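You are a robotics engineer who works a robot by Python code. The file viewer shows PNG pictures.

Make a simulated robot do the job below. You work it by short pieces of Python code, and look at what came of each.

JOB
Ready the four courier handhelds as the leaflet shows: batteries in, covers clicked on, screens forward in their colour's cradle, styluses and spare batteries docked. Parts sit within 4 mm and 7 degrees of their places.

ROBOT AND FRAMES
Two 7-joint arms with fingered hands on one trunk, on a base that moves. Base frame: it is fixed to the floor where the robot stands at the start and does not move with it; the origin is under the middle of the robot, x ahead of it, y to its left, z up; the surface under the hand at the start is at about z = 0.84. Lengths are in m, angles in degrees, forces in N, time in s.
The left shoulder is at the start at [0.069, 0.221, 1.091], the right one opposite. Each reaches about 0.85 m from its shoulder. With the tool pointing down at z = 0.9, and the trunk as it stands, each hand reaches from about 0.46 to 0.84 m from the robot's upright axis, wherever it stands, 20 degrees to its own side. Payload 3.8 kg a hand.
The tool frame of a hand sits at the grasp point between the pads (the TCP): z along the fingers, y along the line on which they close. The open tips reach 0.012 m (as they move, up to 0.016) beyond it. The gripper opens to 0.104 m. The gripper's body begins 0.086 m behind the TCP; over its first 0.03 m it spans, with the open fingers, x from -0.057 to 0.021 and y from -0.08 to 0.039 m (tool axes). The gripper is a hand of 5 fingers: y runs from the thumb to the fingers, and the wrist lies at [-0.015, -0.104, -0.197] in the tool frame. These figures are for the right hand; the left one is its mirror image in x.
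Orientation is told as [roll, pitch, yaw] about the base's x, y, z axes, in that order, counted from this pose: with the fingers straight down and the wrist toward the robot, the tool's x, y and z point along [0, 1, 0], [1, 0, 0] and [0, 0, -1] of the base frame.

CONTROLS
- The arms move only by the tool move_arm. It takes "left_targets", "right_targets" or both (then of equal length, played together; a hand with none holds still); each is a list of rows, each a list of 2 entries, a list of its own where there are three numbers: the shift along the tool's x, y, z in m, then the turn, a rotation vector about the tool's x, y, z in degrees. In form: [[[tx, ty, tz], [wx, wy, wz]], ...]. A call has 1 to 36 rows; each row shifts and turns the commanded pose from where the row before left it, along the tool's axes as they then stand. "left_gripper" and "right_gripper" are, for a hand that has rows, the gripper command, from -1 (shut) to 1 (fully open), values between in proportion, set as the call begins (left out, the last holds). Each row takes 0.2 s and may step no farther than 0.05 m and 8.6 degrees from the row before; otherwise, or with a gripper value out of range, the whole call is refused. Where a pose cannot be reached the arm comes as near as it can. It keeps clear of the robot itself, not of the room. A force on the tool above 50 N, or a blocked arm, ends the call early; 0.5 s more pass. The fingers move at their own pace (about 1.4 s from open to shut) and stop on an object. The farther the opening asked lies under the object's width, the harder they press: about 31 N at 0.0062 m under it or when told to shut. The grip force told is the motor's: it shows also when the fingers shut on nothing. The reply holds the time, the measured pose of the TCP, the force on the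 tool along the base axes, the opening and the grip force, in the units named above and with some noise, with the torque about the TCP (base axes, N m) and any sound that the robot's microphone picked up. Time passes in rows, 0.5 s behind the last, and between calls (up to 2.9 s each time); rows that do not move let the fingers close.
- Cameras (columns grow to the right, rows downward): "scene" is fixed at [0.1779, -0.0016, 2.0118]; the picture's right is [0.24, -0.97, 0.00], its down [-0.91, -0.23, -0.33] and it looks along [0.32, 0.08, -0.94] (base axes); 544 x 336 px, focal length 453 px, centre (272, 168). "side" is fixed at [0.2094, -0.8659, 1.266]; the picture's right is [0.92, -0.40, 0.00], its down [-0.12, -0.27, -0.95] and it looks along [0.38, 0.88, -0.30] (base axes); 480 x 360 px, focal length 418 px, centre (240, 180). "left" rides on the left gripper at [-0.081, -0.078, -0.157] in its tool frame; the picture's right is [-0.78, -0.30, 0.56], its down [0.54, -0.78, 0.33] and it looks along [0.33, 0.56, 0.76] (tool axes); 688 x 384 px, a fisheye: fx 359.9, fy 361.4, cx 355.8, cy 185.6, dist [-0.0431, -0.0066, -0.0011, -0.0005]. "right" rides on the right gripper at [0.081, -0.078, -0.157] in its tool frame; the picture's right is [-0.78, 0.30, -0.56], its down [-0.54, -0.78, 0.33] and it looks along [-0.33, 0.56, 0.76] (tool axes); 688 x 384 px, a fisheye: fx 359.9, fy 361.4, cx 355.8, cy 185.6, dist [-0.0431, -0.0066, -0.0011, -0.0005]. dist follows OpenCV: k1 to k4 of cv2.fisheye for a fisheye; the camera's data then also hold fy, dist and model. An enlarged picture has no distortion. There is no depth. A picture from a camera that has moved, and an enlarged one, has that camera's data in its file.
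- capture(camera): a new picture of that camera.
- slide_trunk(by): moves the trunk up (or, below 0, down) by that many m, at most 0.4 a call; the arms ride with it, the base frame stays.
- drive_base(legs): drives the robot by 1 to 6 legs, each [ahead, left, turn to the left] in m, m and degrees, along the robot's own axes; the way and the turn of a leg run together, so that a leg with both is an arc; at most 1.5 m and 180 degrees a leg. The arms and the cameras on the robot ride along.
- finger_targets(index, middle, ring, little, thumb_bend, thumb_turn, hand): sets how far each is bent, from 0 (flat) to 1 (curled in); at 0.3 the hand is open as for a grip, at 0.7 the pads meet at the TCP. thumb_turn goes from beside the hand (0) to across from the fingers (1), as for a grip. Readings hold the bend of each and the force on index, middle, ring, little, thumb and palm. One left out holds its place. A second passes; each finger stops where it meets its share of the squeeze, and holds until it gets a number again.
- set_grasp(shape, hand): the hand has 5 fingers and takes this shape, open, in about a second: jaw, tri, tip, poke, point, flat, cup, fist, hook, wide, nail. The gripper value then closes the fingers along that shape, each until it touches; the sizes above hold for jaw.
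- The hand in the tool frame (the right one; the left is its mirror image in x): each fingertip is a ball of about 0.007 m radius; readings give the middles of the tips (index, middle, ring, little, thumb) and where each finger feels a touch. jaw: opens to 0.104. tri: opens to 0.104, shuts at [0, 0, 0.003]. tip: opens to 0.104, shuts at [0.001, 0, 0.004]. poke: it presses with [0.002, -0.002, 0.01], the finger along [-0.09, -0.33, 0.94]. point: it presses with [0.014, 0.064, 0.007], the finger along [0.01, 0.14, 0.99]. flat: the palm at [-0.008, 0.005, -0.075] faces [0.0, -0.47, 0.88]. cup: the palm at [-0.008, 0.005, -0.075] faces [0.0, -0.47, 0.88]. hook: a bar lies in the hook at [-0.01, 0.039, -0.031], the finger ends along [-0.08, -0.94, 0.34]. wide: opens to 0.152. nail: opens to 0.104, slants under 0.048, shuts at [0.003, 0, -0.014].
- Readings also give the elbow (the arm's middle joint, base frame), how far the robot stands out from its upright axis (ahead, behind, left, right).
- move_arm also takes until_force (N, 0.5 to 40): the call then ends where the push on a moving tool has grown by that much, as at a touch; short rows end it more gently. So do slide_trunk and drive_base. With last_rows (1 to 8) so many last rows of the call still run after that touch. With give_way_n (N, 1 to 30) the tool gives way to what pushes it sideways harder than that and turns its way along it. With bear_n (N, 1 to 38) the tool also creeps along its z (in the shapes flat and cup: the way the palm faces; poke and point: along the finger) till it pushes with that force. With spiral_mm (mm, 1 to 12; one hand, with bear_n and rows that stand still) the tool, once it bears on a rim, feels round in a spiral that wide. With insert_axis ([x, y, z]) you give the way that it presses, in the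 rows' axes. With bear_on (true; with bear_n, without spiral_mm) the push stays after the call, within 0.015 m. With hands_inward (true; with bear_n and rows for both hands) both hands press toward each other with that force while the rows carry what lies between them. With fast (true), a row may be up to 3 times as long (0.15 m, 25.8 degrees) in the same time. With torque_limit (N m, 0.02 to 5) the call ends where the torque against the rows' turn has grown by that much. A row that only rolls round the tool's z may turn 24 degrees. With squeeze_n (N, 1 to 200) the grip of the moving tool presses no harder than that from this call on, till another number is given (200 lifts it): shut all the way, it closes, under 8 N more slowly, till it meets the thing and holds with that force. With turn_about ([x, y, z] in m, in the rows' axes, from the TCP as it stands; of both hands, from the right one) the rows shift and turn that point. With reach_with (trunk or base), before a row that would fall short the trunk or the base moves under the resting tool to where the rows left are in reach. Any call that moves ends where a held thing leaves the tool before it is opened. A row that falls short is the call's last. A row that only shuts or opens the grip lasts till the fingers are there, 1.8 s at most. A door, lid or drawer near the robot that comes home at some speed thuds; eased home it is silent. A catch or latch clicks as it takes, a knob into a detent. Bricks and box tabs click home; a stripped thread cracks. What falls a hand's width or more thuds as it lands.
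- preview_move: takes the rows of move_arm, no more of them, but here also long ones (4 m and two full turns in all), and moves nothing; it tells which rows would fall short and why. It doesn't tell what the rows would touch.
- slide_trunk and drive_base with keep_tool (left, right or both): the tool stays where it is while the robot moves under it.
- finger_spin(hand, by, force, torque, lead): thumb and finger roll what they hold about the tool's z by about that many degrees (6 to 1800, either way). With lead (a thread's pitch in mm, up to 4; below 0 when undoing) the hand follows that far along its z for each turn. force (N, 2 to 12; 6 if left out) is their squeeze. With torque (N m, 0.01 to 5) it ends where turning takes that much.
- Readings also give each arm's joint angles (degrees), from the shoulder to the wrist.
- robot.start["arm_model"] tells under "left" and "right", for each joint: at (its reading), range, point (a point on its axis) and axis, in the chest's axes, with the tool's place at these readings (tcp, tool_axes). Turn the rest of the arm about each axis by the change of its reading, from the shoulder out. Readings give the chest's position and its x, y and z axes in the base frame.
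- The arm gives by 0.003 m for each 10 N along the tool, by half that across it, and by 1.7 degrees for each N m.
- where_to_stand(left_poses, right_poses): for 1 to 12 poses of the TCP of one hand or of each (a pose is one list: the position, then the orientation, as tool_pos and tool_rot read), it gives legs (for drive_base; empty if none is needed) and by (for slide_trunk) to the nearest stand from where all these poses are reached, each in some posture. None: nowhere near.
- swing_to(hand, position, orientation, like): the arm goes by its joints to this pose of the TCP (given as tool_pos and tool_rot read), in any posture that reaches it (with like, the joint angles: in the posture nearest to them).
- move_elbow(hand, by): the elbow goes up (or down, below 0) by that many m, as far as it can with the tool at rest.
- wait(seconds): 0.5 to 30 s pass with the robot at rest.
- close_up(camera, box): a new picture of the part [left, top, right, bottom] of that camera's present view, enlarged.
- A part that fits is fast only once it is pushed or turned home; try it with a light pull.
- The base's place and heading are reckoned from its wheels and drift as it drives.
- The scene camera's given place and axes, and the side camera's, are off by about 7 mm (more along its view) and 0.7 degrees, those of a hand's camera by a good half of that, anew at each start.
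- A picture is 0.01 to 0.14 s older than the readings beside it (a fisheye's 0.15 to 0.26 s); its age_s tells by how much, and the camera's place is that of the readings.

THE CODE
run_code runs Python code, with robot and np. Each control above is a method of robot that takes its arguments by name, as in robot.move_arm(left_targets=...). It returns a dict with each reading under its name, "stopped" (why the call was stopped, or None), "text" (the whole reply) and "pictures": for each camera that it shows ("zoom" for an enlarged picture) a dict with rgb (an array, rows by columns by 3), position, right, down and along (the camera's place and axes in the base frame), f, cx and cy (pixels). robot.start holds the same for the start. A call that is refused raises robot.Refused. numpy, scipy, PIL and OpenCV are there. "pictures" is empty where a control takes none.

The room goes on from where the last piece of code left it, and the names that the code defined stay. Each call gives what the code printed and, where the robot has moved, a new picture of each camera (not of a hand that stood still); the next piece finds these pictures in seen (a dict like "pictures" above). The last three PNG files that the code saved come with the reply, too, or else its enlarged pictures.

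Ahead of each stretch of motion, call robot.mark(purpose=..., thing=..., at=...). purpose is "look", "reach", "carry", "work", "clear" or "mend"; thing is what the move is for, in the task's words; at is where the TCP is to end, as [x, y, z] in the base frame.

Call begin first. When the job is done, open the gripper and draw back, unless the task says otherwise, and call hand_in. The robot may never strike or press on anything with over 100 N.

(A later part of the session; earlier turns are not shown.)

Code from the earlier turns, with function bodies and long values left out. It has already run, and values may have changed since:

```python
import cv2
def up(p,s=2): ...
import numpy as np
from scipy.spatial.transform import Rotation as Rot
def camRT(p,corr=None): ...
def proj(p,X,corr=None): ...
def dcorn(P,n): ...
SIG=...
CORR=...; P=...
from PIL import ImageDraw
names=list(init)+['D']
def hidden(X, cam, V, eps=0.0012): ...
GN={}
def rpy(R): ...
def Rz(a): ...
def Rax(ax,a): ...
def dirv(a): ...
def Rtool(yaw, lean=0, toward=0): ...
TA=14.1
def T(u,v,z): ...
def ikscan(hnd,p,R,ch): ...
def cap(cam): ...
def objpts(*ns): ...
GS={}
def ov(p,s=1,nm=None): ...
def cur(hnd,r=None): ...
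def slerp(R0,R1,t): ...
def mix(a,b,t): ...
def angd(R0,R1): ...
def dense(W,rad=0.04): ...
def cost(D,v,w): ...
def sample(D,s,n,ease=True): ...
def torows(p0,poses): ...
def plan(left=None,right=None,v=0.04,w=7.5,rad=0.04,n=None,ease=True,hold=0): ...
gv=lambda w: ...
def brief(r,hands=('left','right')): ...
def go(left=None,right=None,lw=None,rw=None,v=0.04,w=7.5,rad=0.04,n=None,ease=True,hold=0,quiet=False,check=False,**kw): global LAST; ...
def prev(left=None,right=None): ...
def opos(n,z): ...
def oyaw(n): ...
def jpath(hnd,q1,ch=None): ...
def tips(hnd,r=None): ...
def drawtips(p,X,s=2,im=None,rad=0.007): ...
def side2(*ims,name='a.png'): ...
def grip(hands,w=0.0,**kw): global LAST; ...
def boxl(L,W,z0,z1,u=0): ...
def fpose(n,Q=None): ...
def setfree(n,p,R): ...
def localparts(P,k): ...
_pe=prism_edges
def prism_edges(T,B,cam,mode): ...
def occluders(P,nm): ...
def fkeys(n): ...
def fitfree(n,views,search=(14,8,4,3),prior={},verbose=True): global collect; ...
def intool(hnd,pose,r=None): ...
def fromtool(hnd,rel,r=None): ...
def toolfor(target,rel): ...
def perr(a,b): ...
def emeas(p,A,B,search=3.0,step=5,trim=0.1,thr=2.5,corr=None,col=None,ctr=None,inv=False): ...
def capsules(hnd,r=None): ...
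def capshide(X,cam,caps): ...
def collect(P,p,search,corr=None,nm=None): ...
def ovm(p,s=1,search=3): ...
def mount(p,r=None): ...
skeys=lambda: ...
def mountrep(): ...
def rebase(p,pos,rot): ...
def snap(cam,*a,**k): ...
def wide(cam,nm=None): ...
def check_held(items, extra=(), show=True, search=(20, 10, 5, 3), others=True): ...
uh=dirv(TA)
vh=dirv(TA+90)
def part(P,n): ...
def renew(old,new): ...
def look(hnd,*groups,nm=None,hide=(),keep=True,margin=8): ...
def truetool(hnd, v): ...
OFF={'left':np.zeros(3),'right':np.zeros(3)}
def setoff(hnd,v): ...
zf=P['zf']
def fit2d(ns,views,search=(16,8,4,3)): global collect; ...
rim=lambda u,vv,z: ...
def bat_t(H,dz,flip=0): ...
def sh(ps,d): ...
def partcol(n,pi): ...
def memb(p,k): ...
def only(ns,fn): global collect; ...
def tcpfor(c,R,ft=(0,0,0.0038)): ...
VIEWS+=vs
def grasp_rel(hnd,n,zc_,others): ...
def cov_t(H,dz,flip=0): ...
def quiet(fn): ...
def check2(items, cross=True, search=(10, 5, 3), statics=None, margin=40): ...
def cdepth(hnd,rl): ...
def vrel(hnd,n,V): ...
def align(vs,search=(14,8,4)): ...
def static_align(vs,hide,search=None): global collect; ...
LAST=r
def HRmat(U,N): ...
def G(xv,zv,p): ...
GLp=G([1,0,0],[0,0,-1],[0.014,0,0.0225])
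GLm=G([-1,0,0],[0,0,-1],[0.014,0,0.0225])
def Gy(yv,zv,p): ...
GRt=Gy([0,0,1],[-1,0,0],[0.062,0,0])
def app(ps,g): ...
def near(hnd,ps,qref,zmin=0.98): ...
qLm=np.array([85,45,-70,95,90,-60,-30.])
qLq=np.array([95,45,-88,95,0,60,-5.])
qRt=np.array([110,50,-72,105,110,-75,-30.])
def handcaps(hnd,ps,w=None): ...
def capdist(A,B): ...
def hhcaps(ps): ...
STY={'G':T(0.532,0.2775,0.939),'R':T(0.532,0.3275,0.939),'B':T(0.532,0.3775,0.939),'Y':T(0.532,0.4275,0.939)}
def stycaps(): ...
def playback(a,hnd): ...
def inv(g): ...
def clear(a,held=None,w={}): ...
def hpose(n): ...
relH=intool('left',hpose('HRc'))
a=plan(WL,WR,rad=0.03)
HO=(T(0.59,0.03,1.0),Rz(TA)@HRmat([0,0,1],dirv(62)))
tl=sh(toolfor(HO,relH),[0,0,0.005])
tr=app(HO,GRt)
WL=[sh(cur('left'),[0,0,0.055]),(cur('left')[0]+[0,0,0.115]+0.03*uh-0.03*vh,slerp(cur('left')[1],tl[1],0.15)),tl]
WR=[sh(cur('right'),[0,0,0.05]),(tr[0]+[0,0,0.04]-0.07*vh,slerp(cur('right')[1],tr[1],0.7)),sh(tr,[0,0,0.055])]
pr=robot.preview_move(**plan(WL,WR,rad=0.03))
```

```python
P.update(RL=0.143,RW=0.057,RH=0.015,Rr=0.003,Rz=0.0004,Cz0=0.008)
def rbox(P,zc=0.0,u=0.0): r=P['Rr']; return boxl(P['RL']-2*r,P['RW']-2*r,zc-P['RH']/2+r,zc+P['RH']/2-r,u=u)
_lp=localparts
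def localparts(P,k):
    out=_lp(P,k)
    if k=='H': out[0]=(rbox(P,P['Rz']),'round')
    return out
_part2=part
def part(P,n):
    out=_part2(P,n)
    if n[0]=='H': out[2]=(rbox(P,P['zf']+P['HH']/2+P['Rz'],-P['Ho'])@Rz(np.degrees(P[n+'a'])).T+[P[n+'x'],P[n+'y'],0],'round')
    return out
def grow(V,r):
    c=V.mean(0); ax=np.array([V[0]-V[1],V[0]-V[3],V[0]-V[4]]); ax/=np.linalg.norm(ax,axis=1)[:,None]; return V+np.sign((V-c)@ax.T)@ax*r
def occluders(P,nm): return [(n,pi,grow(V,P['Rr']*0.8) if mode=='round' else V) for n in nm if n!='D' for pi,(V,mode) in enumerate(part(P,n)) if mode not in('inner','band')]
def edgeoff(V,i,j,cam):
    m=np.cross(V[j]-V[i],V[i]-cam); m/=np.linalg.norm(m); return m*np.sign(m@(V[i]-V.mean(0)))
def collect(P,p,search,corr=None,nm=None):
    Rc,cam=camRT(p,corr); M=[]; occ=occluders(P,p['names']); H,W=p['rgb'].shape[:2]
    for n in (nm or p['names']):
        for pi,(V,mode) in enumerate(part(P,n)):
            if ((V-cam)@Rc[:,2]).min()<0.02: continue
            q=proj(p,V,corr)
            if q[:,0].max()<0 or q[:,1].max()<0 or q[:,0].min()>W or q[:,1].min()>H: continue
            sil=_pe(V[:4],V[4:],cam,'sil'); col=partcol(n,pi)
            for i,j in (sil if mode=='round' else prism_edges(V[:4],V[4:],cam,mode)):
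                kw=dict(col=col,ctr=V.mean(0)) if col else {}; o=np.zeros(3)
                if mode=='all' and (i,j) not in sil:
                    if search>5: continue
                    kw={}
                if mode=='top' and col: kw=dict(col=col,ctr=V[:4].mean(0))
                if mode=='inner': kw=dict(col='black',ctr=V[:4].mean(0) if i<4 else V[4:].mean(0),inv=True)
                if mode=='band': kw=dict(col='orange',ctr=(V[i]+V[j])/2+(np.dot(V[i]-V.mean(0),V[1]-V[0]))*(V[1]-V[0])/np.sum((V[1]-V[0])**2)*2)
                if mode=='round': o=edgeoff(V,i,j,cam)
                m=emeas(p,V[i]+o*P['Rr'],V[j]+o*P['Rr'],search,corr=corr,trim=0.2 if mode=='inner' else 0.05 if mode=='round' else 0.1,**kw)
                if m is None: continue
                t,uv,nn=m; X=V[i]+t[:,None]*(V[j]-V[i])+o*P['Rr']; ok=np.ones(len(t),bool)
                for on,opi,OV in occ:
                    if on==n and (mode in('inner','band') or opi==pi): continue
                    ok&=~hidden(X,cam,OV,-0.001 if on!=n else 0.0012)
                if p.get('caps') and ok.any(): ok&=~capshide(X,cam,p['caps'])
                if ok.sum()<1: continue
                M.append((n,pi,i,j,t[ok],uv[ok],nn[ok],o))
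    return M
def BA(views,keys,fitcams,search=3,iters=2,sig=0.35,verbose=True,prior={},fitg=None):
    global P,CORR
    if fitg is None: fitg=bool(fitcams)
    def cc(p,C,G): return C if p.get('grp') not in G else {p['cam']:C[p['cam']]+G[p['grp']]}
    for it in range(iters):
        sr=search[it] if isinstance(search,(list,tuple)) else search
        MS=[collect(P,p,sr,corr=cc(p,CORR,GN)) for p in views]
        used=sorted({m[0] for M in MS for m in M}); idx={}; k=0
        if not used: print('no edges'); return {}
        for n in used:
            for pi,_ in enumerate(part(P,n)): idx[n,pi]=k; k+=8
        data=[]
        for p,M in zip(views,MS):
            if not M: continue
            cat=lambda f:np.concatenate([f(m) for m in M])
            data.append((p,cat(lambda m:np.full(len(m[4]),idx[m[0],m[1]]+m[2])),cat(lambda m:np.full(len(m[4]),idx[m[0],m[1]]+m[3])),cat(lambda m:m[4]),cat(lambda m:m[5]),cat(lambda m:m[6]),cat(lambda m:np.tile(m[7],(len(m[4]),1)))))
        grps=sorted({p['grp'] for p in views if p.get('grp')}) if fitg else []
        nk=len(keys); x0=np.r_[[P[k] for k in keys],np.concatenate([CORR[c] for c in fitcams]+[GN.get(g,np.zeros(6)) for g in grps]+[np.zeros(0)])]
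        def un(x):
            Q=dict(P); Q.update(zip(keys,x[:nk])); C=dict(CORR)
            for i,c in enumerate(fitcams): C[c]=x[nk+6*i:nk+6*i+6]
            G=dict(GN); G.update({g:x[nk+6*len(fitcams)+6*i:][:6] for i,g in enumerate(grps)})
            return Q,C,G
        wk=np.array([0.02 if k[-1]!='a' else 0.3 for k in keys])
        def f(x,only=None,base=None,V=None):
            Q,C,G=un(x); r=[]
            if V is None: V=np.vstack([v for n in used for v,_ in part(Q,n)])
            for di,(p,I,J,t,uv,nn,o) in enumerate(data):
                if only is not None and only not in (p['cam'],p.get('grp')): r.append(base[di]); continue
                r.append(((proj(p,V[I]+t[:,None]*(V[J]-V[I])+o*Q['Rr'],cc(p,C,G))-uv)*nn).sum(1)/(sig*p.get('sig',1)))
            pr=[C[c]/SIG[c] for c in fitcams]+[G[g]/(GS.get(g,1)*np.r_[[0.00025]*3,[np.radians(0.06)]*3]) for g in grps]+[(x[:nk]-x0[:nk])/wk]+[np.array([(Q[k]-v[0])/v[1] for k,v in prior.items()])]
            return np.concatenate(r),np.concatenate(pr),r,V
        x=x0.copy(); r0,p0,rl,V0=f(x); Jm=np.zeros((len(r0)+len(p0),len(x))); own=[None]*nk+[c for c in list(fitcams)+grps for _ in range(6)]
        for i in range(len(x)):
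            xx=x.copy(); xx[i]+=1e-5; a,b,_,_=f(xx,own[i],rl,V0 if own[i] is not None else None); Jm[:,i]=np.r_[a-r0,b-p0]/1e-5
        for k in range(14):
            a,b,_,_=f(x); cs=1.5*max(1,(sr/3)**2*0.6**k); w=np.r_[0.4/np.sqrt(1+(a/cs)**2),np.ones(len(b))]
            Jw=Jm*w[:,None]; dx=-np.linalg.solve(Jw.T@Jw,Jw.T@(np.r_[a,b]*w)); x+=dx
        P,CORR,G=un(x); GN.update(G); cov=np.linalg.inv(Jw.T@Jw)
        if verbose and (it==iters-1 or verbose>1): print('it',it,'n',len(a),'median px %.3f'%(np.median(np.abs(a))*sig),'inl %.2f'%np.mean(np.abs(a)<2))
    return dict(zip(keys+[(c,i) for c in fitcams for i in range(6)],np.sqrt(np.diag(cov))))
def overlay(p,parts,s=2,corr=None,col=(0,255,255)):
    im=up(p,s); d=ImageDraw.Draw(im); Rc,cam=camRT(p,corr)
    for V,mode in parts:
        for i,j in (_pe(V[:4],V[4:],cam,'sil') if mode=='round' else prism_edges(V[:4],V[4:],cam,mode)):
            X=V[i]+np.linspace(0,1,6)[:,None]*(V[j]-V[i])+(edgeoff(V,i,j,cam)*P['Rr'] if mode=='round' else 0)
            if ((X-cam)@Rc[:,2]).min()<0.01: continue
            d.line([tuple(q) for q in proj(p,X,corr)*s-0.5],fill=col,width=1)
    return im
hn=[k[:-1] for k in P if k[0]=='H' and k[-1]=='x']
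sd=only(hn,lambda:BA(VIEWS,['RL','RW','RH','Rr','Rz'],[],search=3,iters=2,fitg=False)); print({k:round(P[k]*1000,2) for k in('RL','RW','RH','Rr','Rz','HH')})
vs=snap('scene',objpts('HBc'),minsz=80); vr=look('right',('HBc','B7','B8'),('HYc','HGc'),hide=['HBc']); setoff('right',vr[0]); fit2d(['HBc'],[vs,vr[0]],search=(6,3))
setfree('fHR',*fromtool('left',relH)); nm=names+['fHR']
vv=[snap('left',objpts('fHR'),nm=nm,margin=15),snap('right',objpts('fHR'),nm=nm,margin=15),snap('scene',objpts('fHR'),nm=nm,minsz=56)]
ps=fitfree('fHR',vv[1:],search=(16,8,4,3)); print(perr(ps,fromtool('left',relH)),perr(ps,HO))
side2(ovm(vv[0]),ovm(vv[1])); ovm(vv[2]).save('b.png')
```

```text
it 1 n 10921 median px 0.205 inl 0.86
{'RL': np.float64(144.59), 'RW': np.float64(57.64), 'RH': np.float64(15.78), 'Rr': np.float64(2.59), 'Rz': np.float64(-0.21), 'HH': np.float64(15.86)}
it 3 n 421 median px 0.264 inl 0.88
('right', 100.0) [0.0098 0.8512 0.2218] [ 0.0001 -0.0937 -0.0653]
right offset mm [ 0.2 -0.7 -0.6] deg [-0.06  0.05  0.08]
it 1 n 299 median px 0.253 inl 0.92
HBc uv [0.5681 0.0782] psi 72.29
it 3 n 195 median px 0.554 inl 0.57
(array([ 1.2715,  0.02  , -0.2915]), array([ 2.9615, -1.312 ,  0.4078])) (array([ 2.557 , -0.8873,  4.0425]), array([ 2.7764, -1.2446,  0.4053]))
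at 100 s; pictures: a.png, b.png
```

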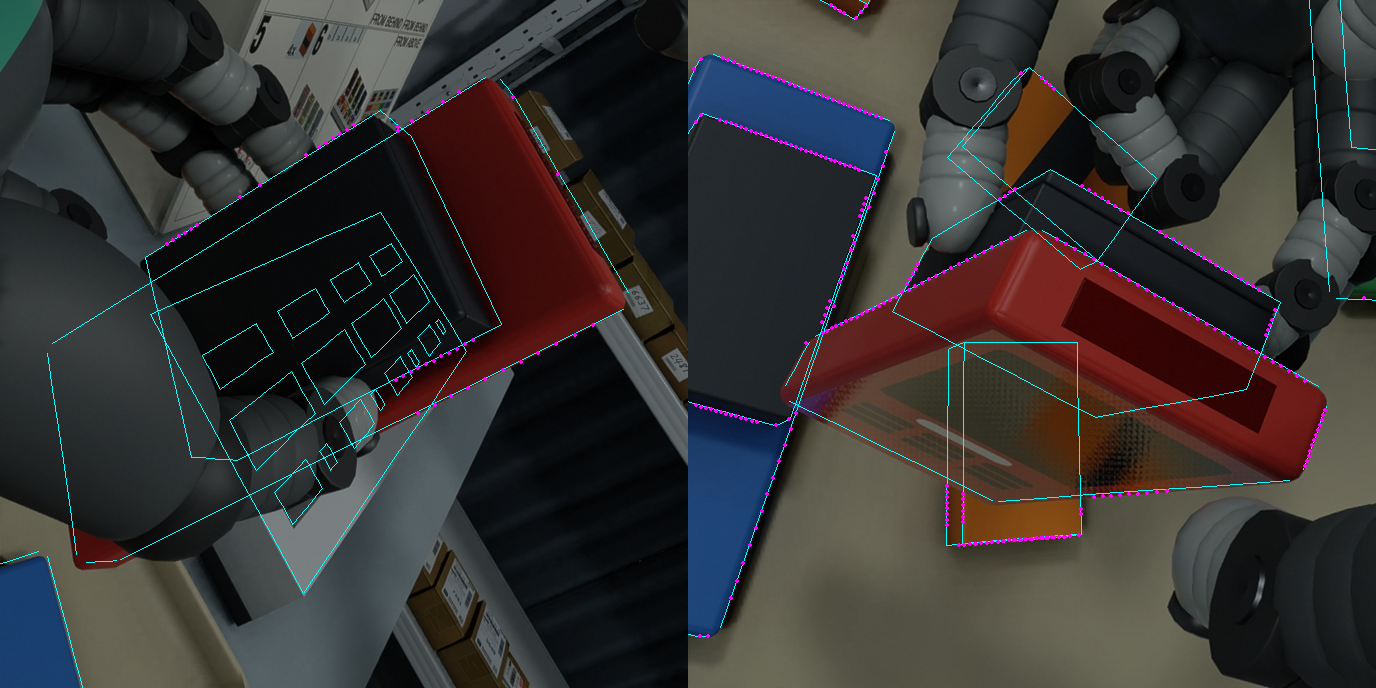

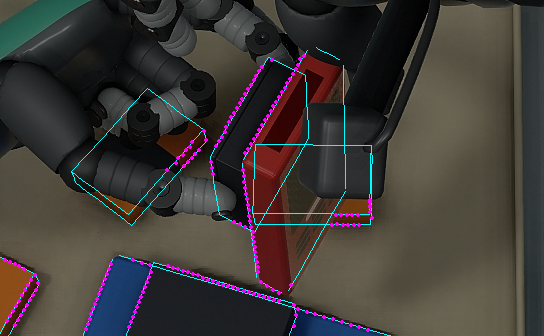

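```python
def fitp(n,vv,ps0,sp=0.002,sa=0.012,search=(8,4,3)):
    setfree(n,*ps0); pri={n+k:(P[n+k],sp) for k in 'xyz'}; pri.update({n+k:(0,sa) for k in('pa','qa','a')})
    return fitfree(n,vv,search=search,prior=pri)
vv[0]['sig']=3
ps=fitp('fHR',vv,fromtool('left',relH),sa=0.006); print(perr(ps,fromtool('left',relH)))
side2(ovm(vv[0]),ovm(vv[1]))
GRt=Gy([0,0,1],[-1,0,0],[0.0722-0.011+0.0038,0,0.0008])
tr=sh(app(ps,GRt),-OFF['right']); print(rpy(tr[1]))
robot.mark(purpose='reach',thing='red handheld, by its top end',at=tr[0].tolist())
r=go(right=[sh(tr,[0,0,0.025]),tr],rw=0.034,v=0.012,rad=0.005,hold=1)
print(LAST['left_contact_force'])
up(snap('left',objpts('fHR')[:8].mean(0)[None]+np.array([[0,0,0.02],[0,0,0.11]]),margin=60),1).save('b.png')
```

```text
it 2 n 259 median px 0.372 inl 0.72
(array([ 1.2603, -0.285 , -1.4425]), array([ 1.8398, -0.5071,  0.2893]))
[-0.0334 -1.7118 76.388 ]
t 101.5 stopped: None
  right [0.5643, 0.1721, 1.0683] [0.0, -1.6, 76.2] F [0.4, 0.4, 0.0] T [-0.03, -0.01, 0.02] w 0.031 g 0.0 ff [0.0, 0.0, 0.0, 0.0, 0.0, 0.1] q [95, 54, -52, 109, 103, -84, -8]
  >> right joints allow a turn about the tool's z of: [200.0, -140.0]
[-0.2, -0.7, -2.7]
at 102 s; pictures: scene, right, side, a.png, b.png
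```

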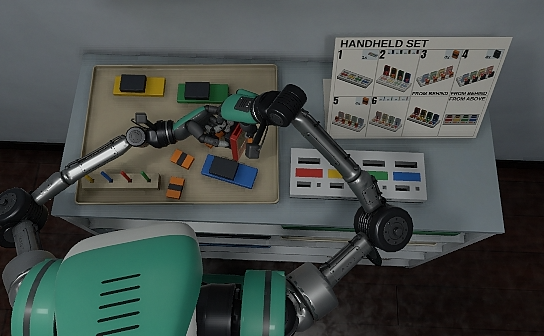

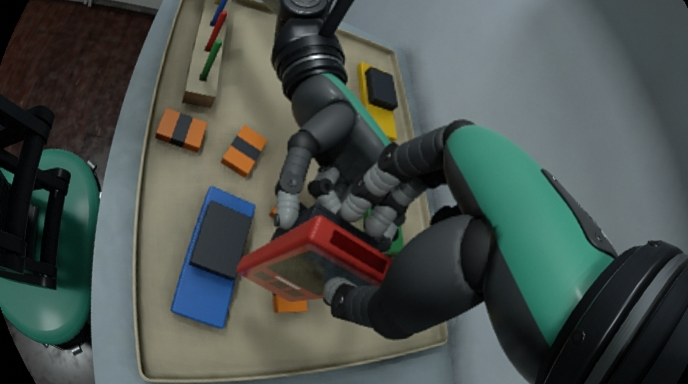

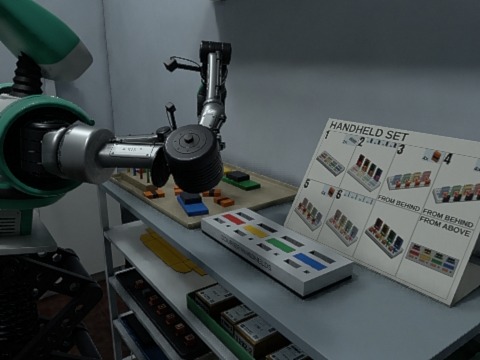

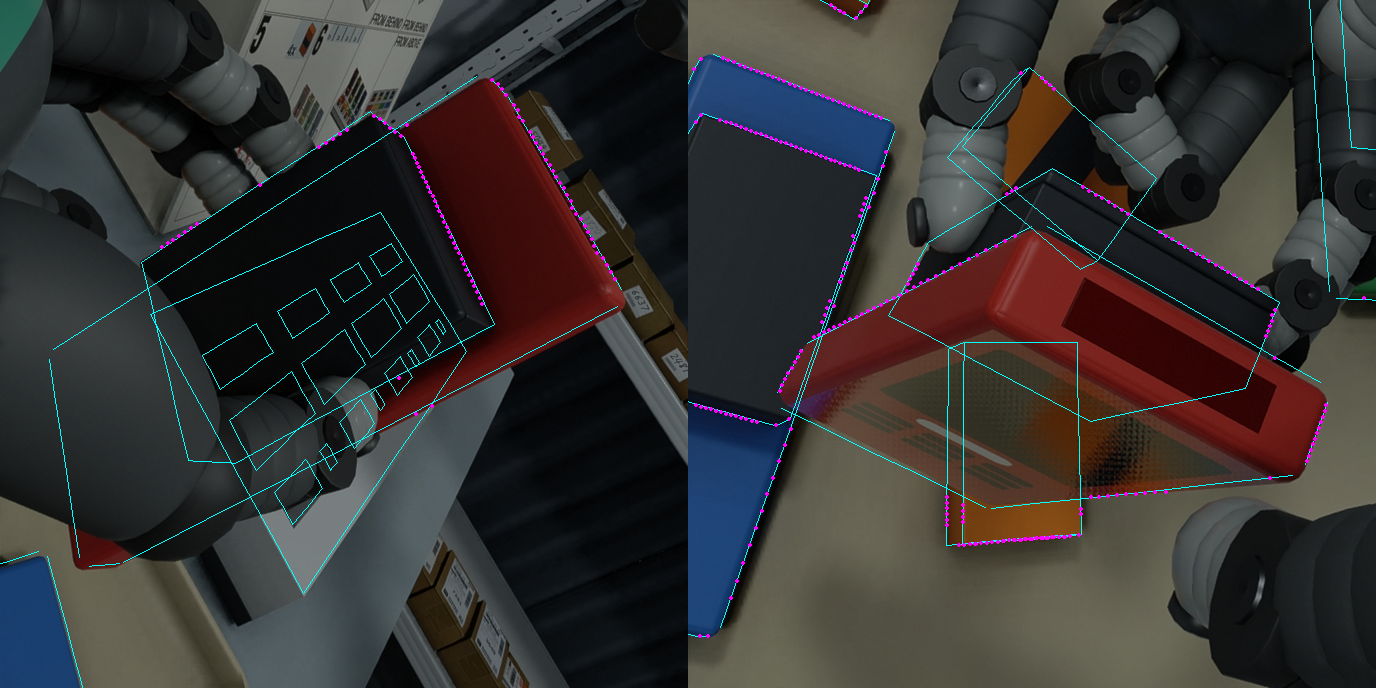

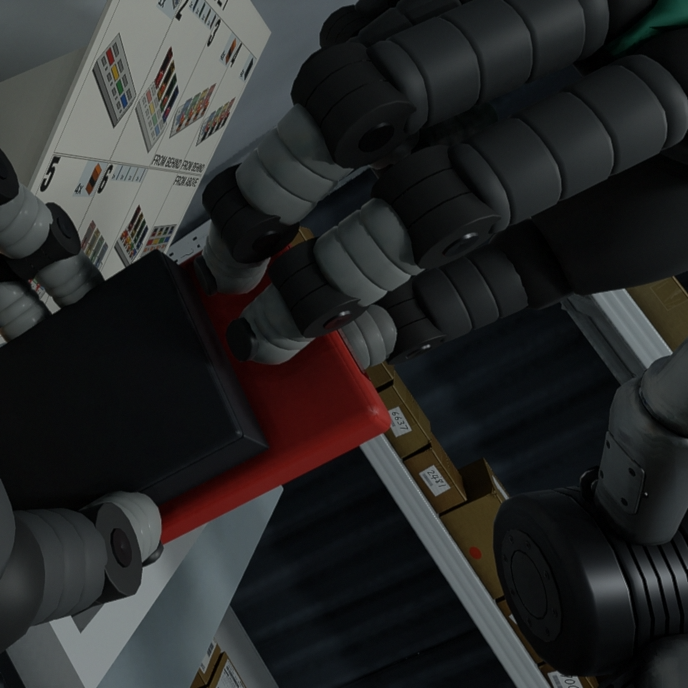

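```python
r=grip(['right'],0,squeeze_n=22); brief(r,['left']); print(r['right_fingertips'],r.get('right_touch'))
assert r['right_grasp_force']>18 and 0.004<r['right_width']<0.016
robot.mark(purpose='clear',thing='red handheld, handed to the right hand',at=cur('left')[0].tolist())
r=grip(['left'],0.066); brief(r,['right'])
```

```text
t 103.2 stopped: None
  right [0.5644, 0.1721, 1.0683] [0.2, -1.5, 76.2] F [0.1, 0.1, -0.4] T [0.0, -0.01, -0.04] w 0.0078 g 22.0 ff [10.6, 10.1, 0.0, 0.0, 20.6, 0.1] q [95, 54, -52, 109, 103, -84, -8]
  >> right joints allow a turn about the tool's z of: [200.0, -140.0]
t 103.2 stopped: None
  left [0.5717, 0.1946, 1.0204] [-90.5, -0.7, -13.5] F [-0.7, 1.0, -2.5] T [0.02, -0.05, 0.02] w 0.0406 g 20.1 ff [9.5, 10.1, 0.1, 0.0, 20.0, 0.0] q [70, 39, -67, 105, 139, -20, 20]
  >> right joints allow a turn about the tool's z of: [200.0, -140.0]
[[0.0087, 0.0116, 0.0041], [-0.0083, 0.0121, 0.0038], [-0.0254, -0.0083, -0.0609], [-0.0359, -0.0078, -0.0665], [-0.0001, -0.0143, 0.0032]] [[0.0087, 0.0069, 0.0041], [-0.0084, 0.0073, 0.0033], None, None, [0.0005, -0.0096, 0.0028]]
t 104.9 stopped: None
  left [0.5724, 0.1954, 1.0189] [-90.5, -0.6, -13.5] F [0.5, 0.6, 0.2] T [-0.03, -0.03, -0.02] w 0.0643 g 0.1 ff [0.0, 0.1, 0.0, 0.0, 0.0, 0.0] q [70, 39, -67, 105, 138, -20, 20]
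  >> left joints allow a turn about the tool's z of: [130.0, -150.0]
t 104.9 stopped: None
  right [0.5649, 0.1702, 1.0675] [0.2, -1.5, 76.2] F [-0.2, 0.2, 0.5] T [0.02, 0.04, -0.01] w 0.0078 g 22.2 ff [10.1, 10.0, 0.1, 0.0, 20.3, 0.0] q [95, 54, -52, 109, 103, -84, -8]
  >> left joints allow a turn about the tool's z of: [130.0, -150.0]
at 105 s; pictures: scene, right, left, side
```

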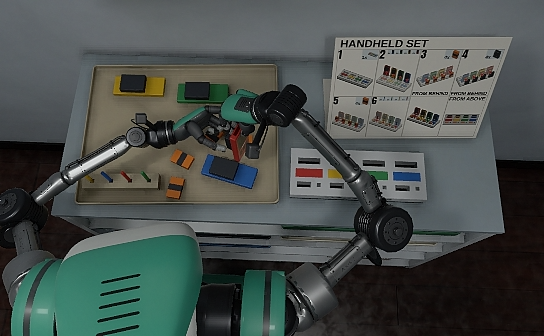

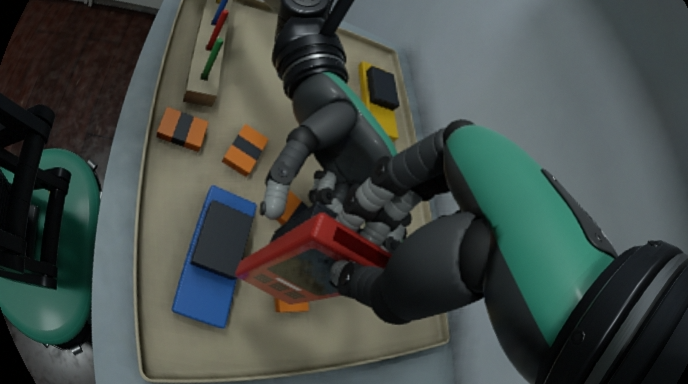

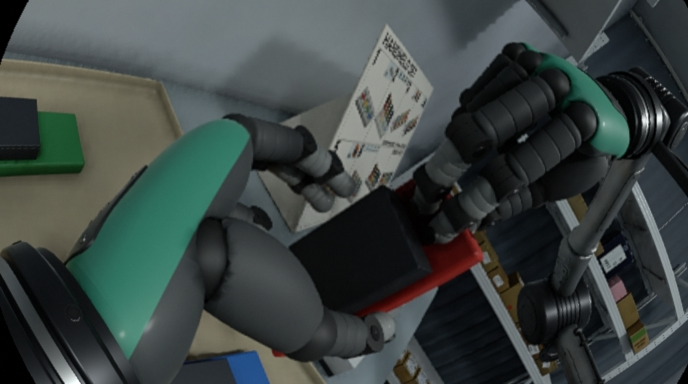

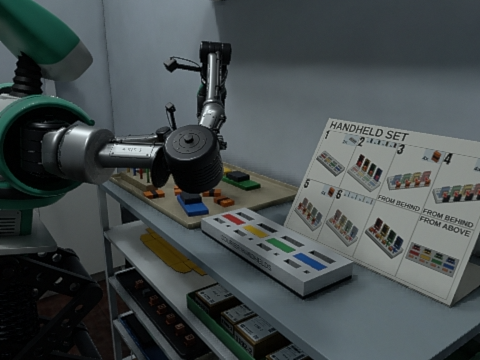

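```python
def slot(k,i,z=None):
    c=dcorn(P,k+str(i)).mean(0); return c if z is None else np.r_[c[:2],z]
da=np.degrees(P['Da']); du=dirv(da); dv=dirv(da+90)
def hh_t(i,dz): return slot('h',i)+[0,0,P['RL']/2+dz],HRmat([0,0,1],du)
vr=look('right',('HBc','B7','B8'),hide=['fHR'],nm=names+['fHR'],keep=False); setoff('right',vr[0])
nm=names+['fHR']; vv=[snap('left',objpts('fHR'),nm=nm,margin=15),snap('right',objpts('fHR'),nm=nm,margin=15),snap('scene',objpts('fHR'),nm=nm,minsz=56)]; vv[0]['sig']=3
ps=fitp('fHR',vv,fpose('fHR'),sa=0.01); tp,tR=truetool('right',vr[0]); relH=(tR.T@(ps[0]-tp),tR.T@ps[1]); print(relH[0],perr(relH,inv(GRt)))
side2(ovm(vv[0]),ovm(vv[1]))
def cover_pick(n,back=0):
    R=Rtool(oyaw(n)-90); return tcpfor(opos(n,zf+P['HH']+0.0105),R),R
tr=toolfor(hh_t(0,0.006),relH); pr_,Rr=cur('right'); pl,Rl=cur('left'); N=ps[1][:,2]
tl=cover_pick('HYc')
WR=[(pr_-0.04*N,Rr),sh(tr,[0,0,0.03]),tr]
WL=[(pl+0.05*N,Rl),sh(tl,[0,0,0.09]),sh(tl,[0,0,0.035])]
a=plan(WL,WR,rad=0.03); clear(a,('right',relH)); pr=robot.preview_move(**a); print(pr['text'])
assert 'every row' in pr['text']
robot.mark(purpose='carry',thing='red handheld into the red cradle',at=tr[0].tolist())
r=go(WL,WR,rad=0.03,hold=3,lw=0.066)
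```

```text
it 3 n 503 median px 0.252 inl 0.85
('right', 104.9) [1.0409 0.2423 1.0477] [-0.0422  0.0752 -0.0302]
right offset mm [ 1.7  0.3 -0.2] deg [-0.02 -0.08 -0.03]
it 2 n 209 median px 0.285 inl 0.74
[-0.0007 -0.0015  0.0637] (array([-0.7133, -0.7406, -1.2886]), array([ 1.477 , -0.1965, -0.5297]))
rows 16 hands [6, 28, 88, 127, 160, 192, 225, 257, 290, 323, 338, 343, 345, 347, 354, 357, 358] 
 styluses min 32 lowest [0.931, 0.931, 0.93, 0.929, 0.928, 0.927, 0.926, 0.925, 0.924, 0.923, 0.922, 0.92, 0.919, 0.917, 0.912, 0.896, 0.887]
every row is in reach
left fingertips at the last pose, as now bent (base frame): [[0.756, 0.538, 0.908], [0.754, 0.554, 0.908], [0.705, 0.561, 0.969], [0.701, 0.572, 0.975], [0.676, 0.529, 0.909]]
right fingertips at the last pose, as now bent (base frame): [[0.613, 0.01, 1.02], [0.617, -0.007, 1.02], [0.603, -0.028, 1.089], [0.603, -0.04, 1.094], [0.591, -0.004, 1.02]]
t 109.4 stopped: None
  left [0.7177, 0.5361, 0.9132] [0.0, -0.1, 11.6] F [0.4, 0.4, 0.9] T [0.0, 0.01, 0.03] w 0.0643 g 0.1 ff [0.0, 0.0, 0.0, 0.0, 0.0, 0.1] q [110, 40, -99, 77, 72, -59, 44]
  right [0.6049, -0.0016, 1.0251] [0.6, -1.7, 11.4] F [0.1, -0.2, -0.6] T [0.01, 0.02, 0.03] w 0.0087 g 21.7 ff [11.2, 10.2, 0.1, 0.0, 21.5, 0.0] q [88, 84, -52, 125, 78, -81, 41]
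  >> left joints allow a turn about the tool's z of: [70.0, -80.0] / right joints allow a turn about the tool's z of: [140.0, -190.0]
at 109 s; pictures: scene, right, left, side, a.png
```

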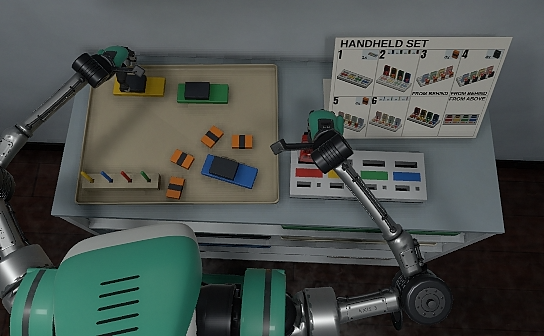

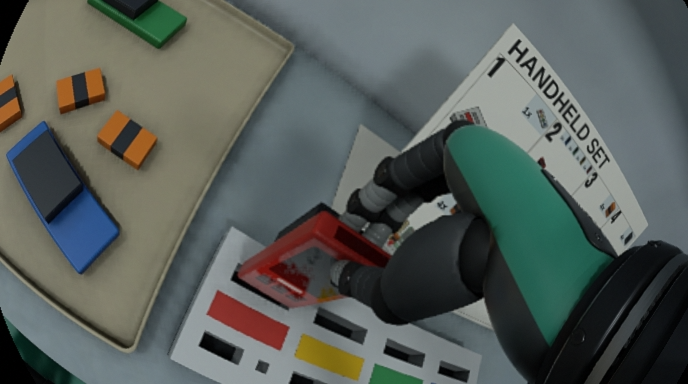

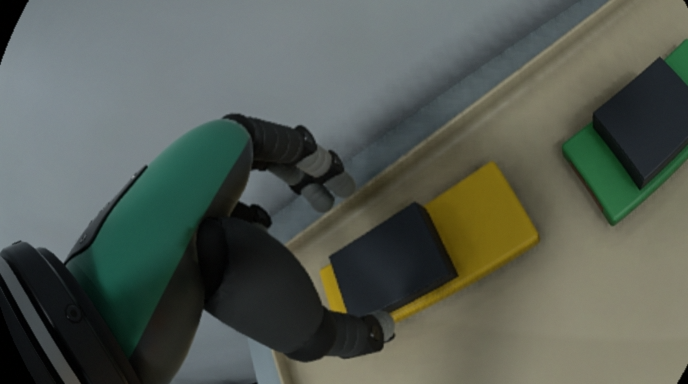

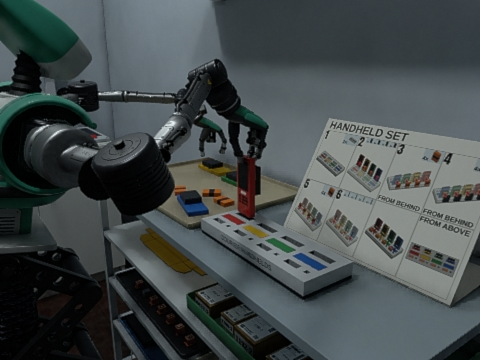

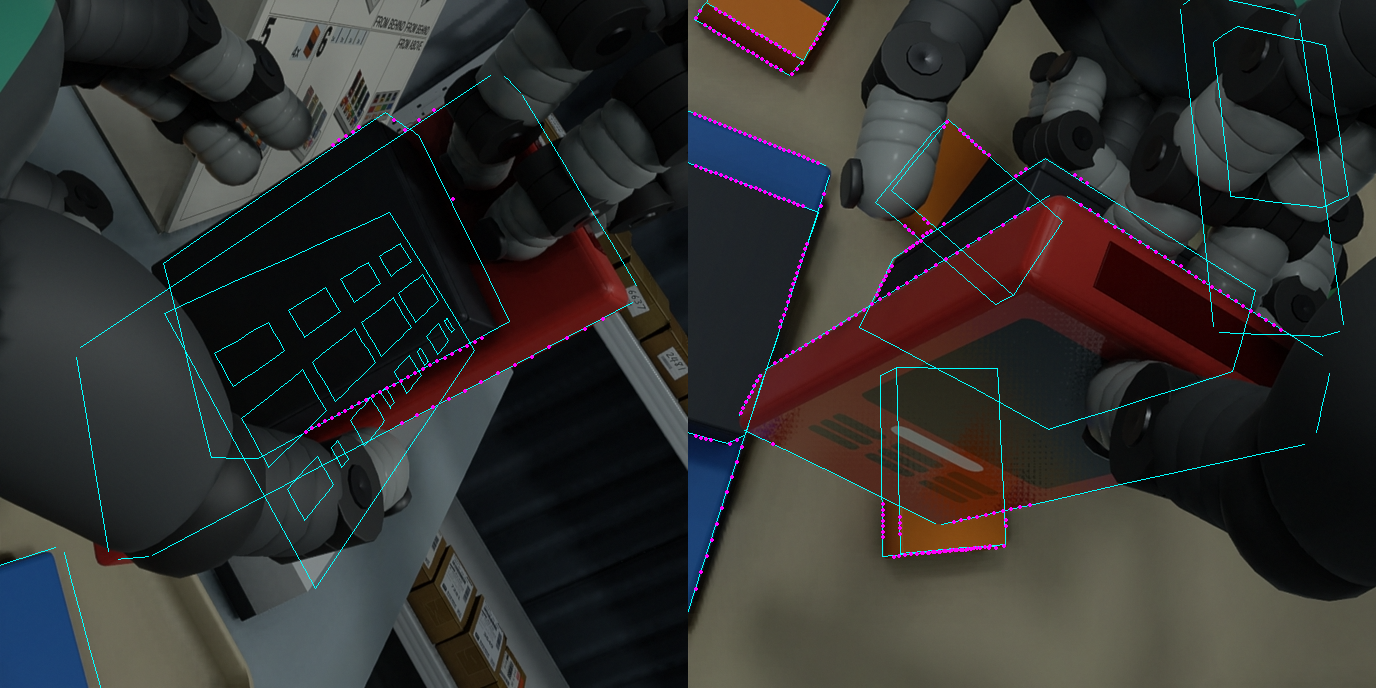

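```python
def foot(ps): return ps[0]-ps[1][:,0]*P['RL']/2
def dock_check(n,rel,i,k='h',zoomsz=None,search=(10,5,3)):
    nm=names+[n]; setfree(n,*fromtool('right',rel)); X=np.vstack([objpts(n),dcorn(P,k+str(i))])
    w=wide('right',nm); quiet(lambda:static_align([w],[n]))
    v=snap('right',np.vstack([X,dcorn(P,'p%d'%i),dcorn(P,'b%d'%i)]),nm=nm,margin=12); quiet(lambda:static_align([w,v],[n])); setoff('right',v)
    s1=snap('side',X,nm=nm,margin=8); s2=snap('side',dcorn(P,k+str(i)),nm=nm,minsz=62); s3=snap('scene',X,nm=nm,minsz=58)
    tp,tR=truetool('right',v); ps0=(tp+tR@rel[0],tR@rel[1])
    ps=fitp(n,[v,s1,s2,s3],ps0,sp=0.003,sa=0.03,search=search)
    side2(ovm(v),ovm(s1,2)); side2(ovm(s2,2),ovm(s3),name='b.png')
    return ps,ps0,(v,s1,s2,s3)
def derr(ps,tg):
    f=(foot(ps)-foot(tg)); e=perr(ps,tg)[1]; print('foot du,dv,dz mm',(np.array([f@du,f@dv,f[2]])*1000).round(2),'rot about du,dv,z',np.array([e@du,e@dv,e[2]]).round(2))
ps,ps0,vv=dock_check('fHR',relH,0); derr(ps0,hh_t(0,0)); derr(ps,hh_t(0,0))
```

```text
right offset mm [-0.4 -0.6 -2.9] deg [-0.1  -0.03 -0.04]
it 2 n 257 median px 0.347 inl 0.70
foot du,dv,dz mm [3.26 0.89 4.7 ] rot about du,dv,z [ 0.29 -0.23  0.49]
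foot du,dv,dz mm [ 2.58 -2.11  5.57] rot about du,dv,z [-0.79 -0.03 -2.84]
at 109 s; pictures: a.png, b.png
```

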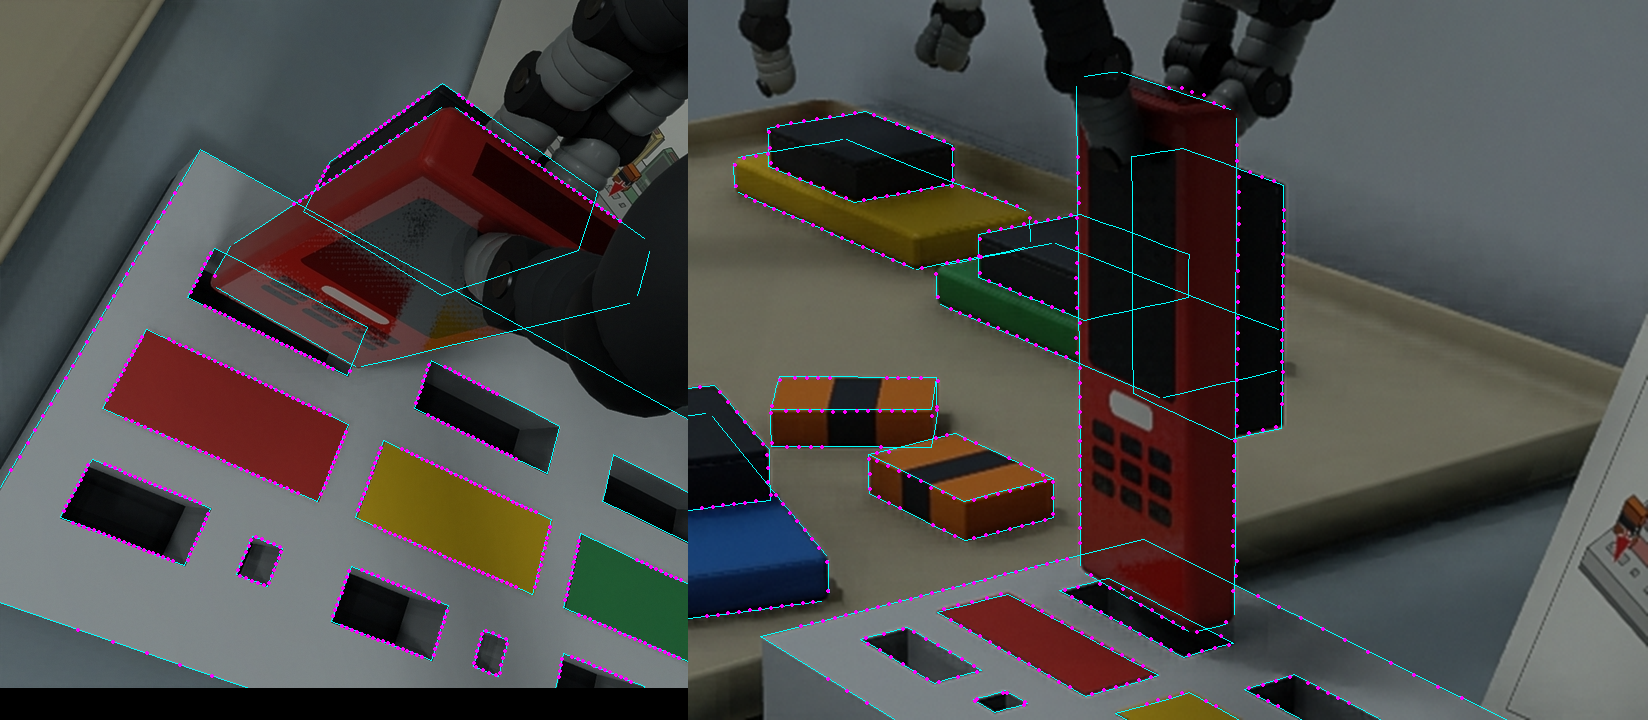

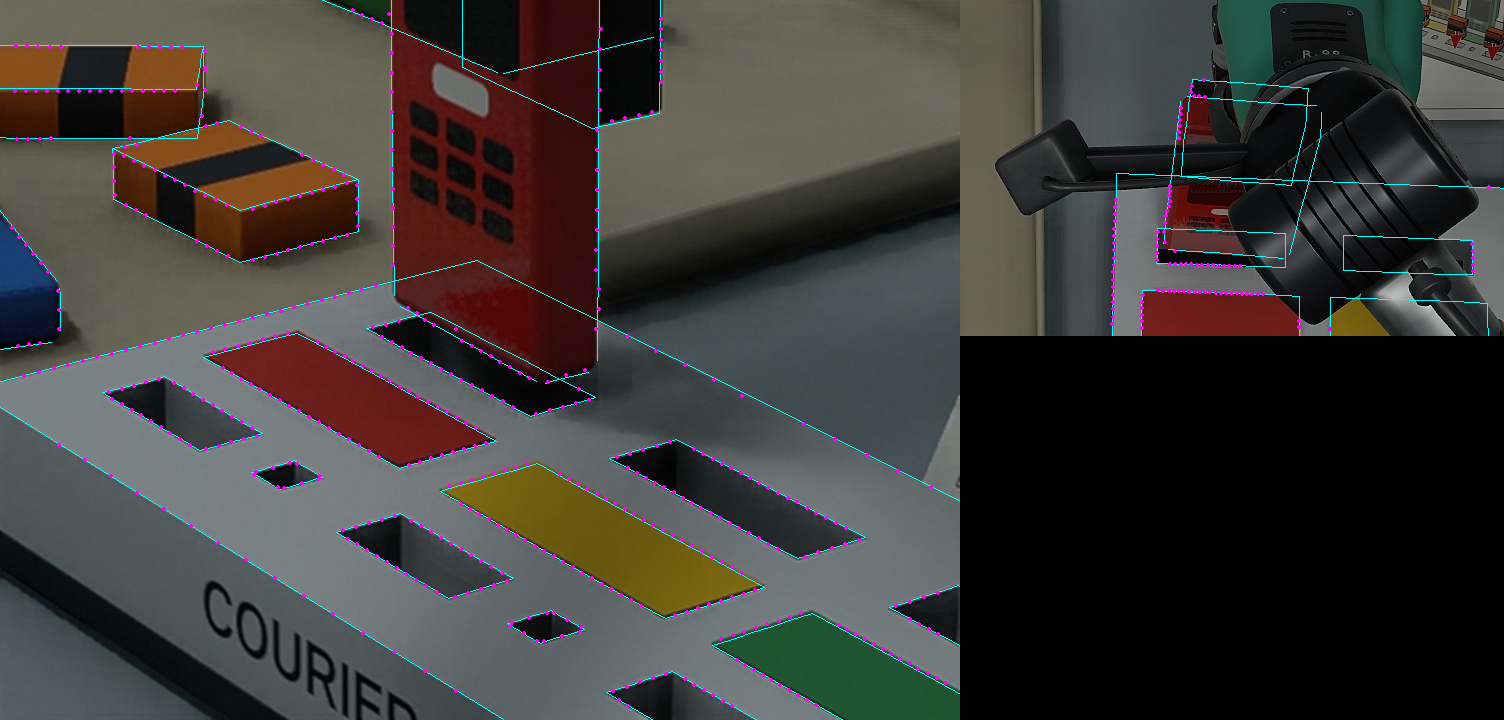

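```python
_memb2=memb
def memb(p,k):
    if k in('R2','Y2','G2','B2'):
        d=p.setdefault('_m',{})
        if k not in d:
            a=cv2.GaussianBlur(np.asarray(p['rgb']).astype(np.float32),(0,0),0.8); s=a.sum(2)+1e-3; r_,g_,b_=(a/s[...,None]).transpose(2,0,1)
            x,t_={'R':(r_-np.maximum(g_,b_),0.045),'Y':(np.minimum(r_,g_)-b_,0.10),'G':(g_-np.maximum(r_,b_),0.025),'B':(b_-np.maximum(r_,g_),0.05)}[k[0]]
            d[k]=np.clip((x-t_)/0.03,0,1)*np.clip((s-35)/15,0,1)
        return d[k]
    return _memb2(p,k)
_pc2=partcol
def partcol(n,pi):
    c=_pc2(n,pi); return c+'2' if (n[:2]=='fH' and pi==0) else c
for name,vs_ in(('all',vv),('right+side',vv[:3]),('right',vv[:1])):
    ps=fitp('fHR',list(vs_),ps0,sp=0.002,sa=0.015,search=(8,5,3,3)); print(name); derr(ps,hh_t(0,0))
ps=fitp('fHR',list(vv),ps0,sp=0.002,sa=0.015,search=(8,5,3,3))
vz=snap('right',np.vstack([dcorn(P,'h0'),objpts('fHR')[4:8]]),nm=names+['fHR'],margin=5)
side2(ovm(vv[0]),ovm(vv[1],2)); side2(ovm(vv[3],2),name='b.png')
```

```text
it 3 n 330 median px 0.447 inl 0.67
all
foot du,dv,dz mm [ 2.28 -2.    5.5 ] rot about du,dv,z [-0.73  0.14 -2.82]
it 3 n 295 median px 0.430 inl 0.67
right+side
foot du,dv,dz mm [ 2.33 -2.02  5.58] rot about du,dv,z [-0.76  0.08 -2.81]
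it 3 n 136 median px 0.155 inl 0.92
right
foot du,dv,dz mm [ 2.08 -1.82  4.91] rot about du,dv,z [-0.59  0.33 -2.74]
it 3 n 330 median px 0.447 inl 0.67
at 109 s; pictures: a.png, b.png
```

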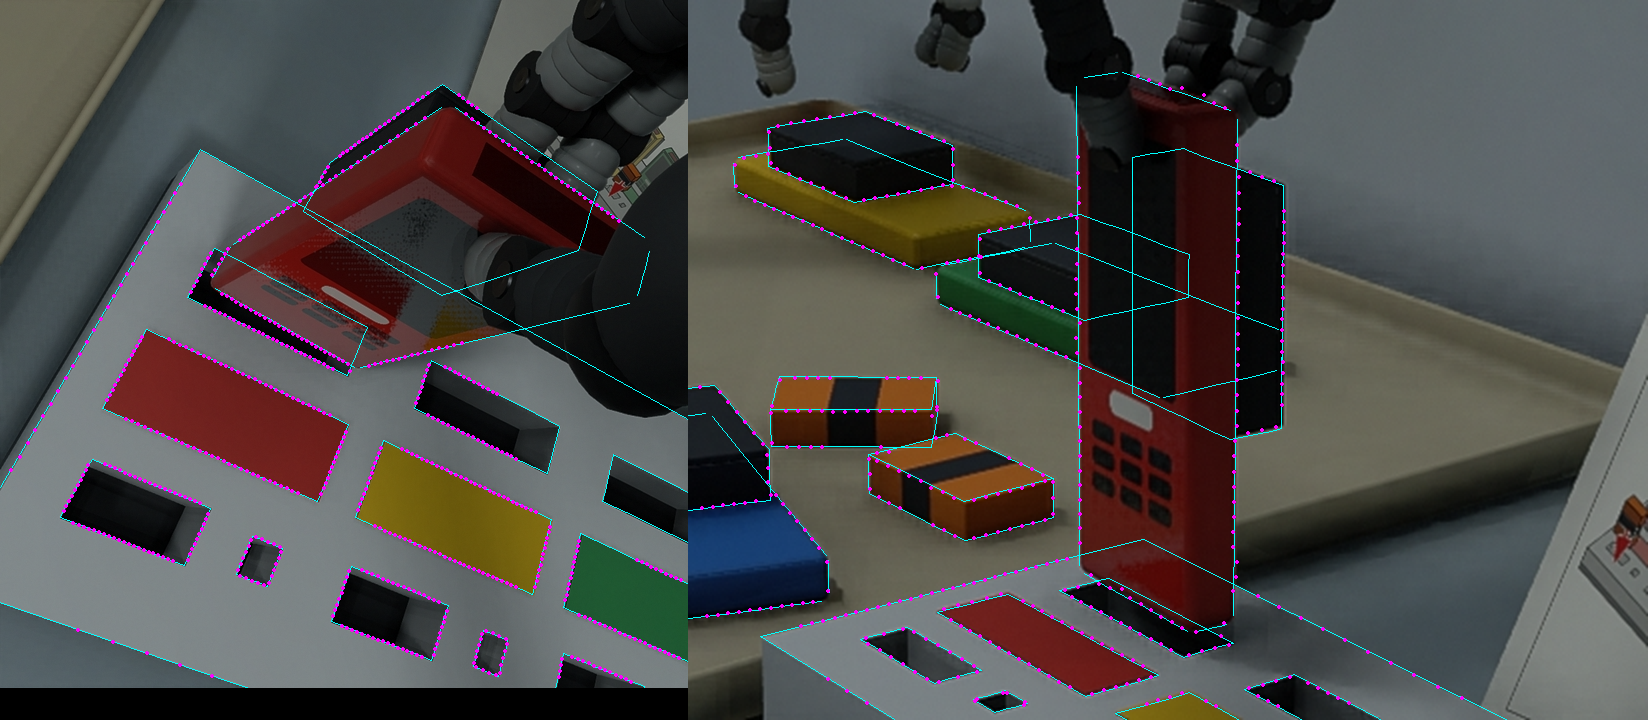

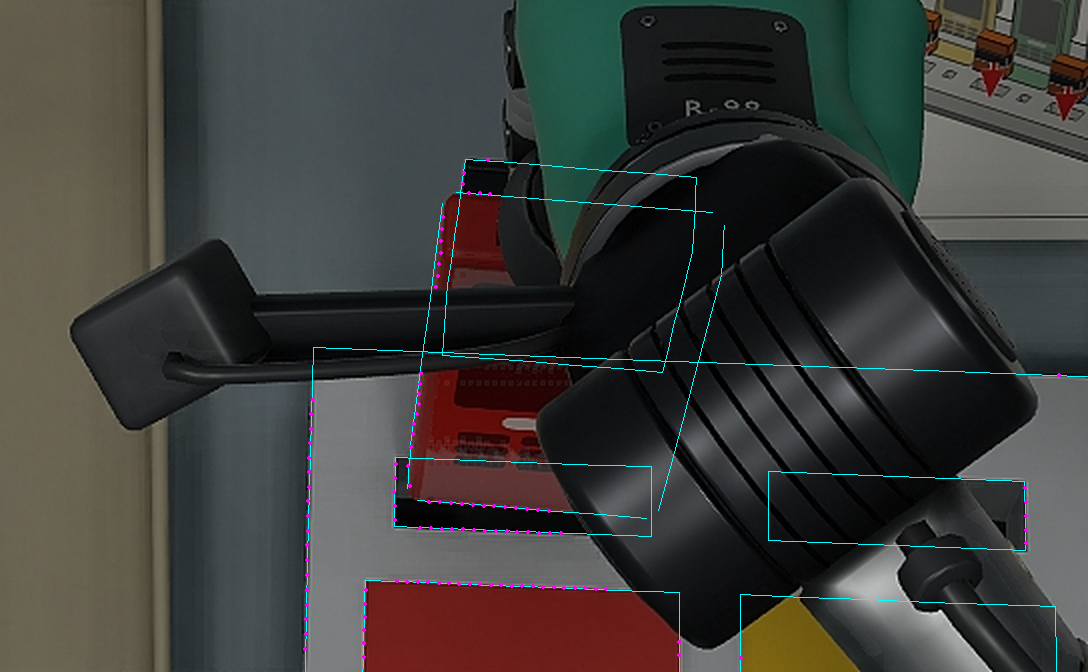

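```python
def insert(hnd,rel,tgt,top,deep,force=5,step=0.004,fine=0.0017,**kw):
    # tgt(dz): wanted pose of the part with its foot dz over the slot's mouth
    global LAST
    a=cur(hnd); b=toolfor(tgt(top),rel); n=max(2,int(np.ceil(max(np.linalg.norm(b[0]-a[0])/0.003,angd(a[1],b[1])/2))))
    poses=[mix(a,b,t) for t in np.linspace(0,1,n+1)[1:]]; d=top
    while d>deep:
        d=max(deep,d-(fine if d>-0.003 else step)); poses.append(toolfor(tgt(d),rel))
    r=robot.move_arm(**{hnd+'_targets':torows(a,poses)},until_force=force,**kw); LAST=r; brief(r,[hnd])
    dep=(fromtool(hnd,rel)[0][2]-tgt(0)[0][2])*1000; print('depth %.1f'%dep); return dep
rl=intool('right',ps)
robot.mark(purpose='carry',thing='red handheld into the red cradle',at=toolfor(hh_t(0,-0.028),rl)[0].tolist())
dep=insert('right',rl,lambda d:hh_t(0,d),0.0035,-0.036,force=5)
```

```text
t 112.9 stopped: stopped in row 15 (right hand): the force on the tool changed by as much as was asked; the commanded pose now lies on the row's line, as far along as the tool got
  right [0.6017, -0.0015, 0.9897] [1.1, -2.1, 13.8] F [0.4, -0.9, 1.6] T [-0.01, 0.01, -0.05] w 0.0088 g 22.0 ff [11.3, 11.0, 0.0, 0.1, 22.5, 0.0] q [84, 88, -54, 128, 77, -73, 40]
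  >> right joints allow a turn about the tool's z of: [140.0, -200.0] / stopped in row 15 (right hand): the force on the tool changed by as much as was asked; the commanded pose now lies on the row's line, as far along as the tool got
depth -29.9
at 113 s; pictures: scene, right, side
```

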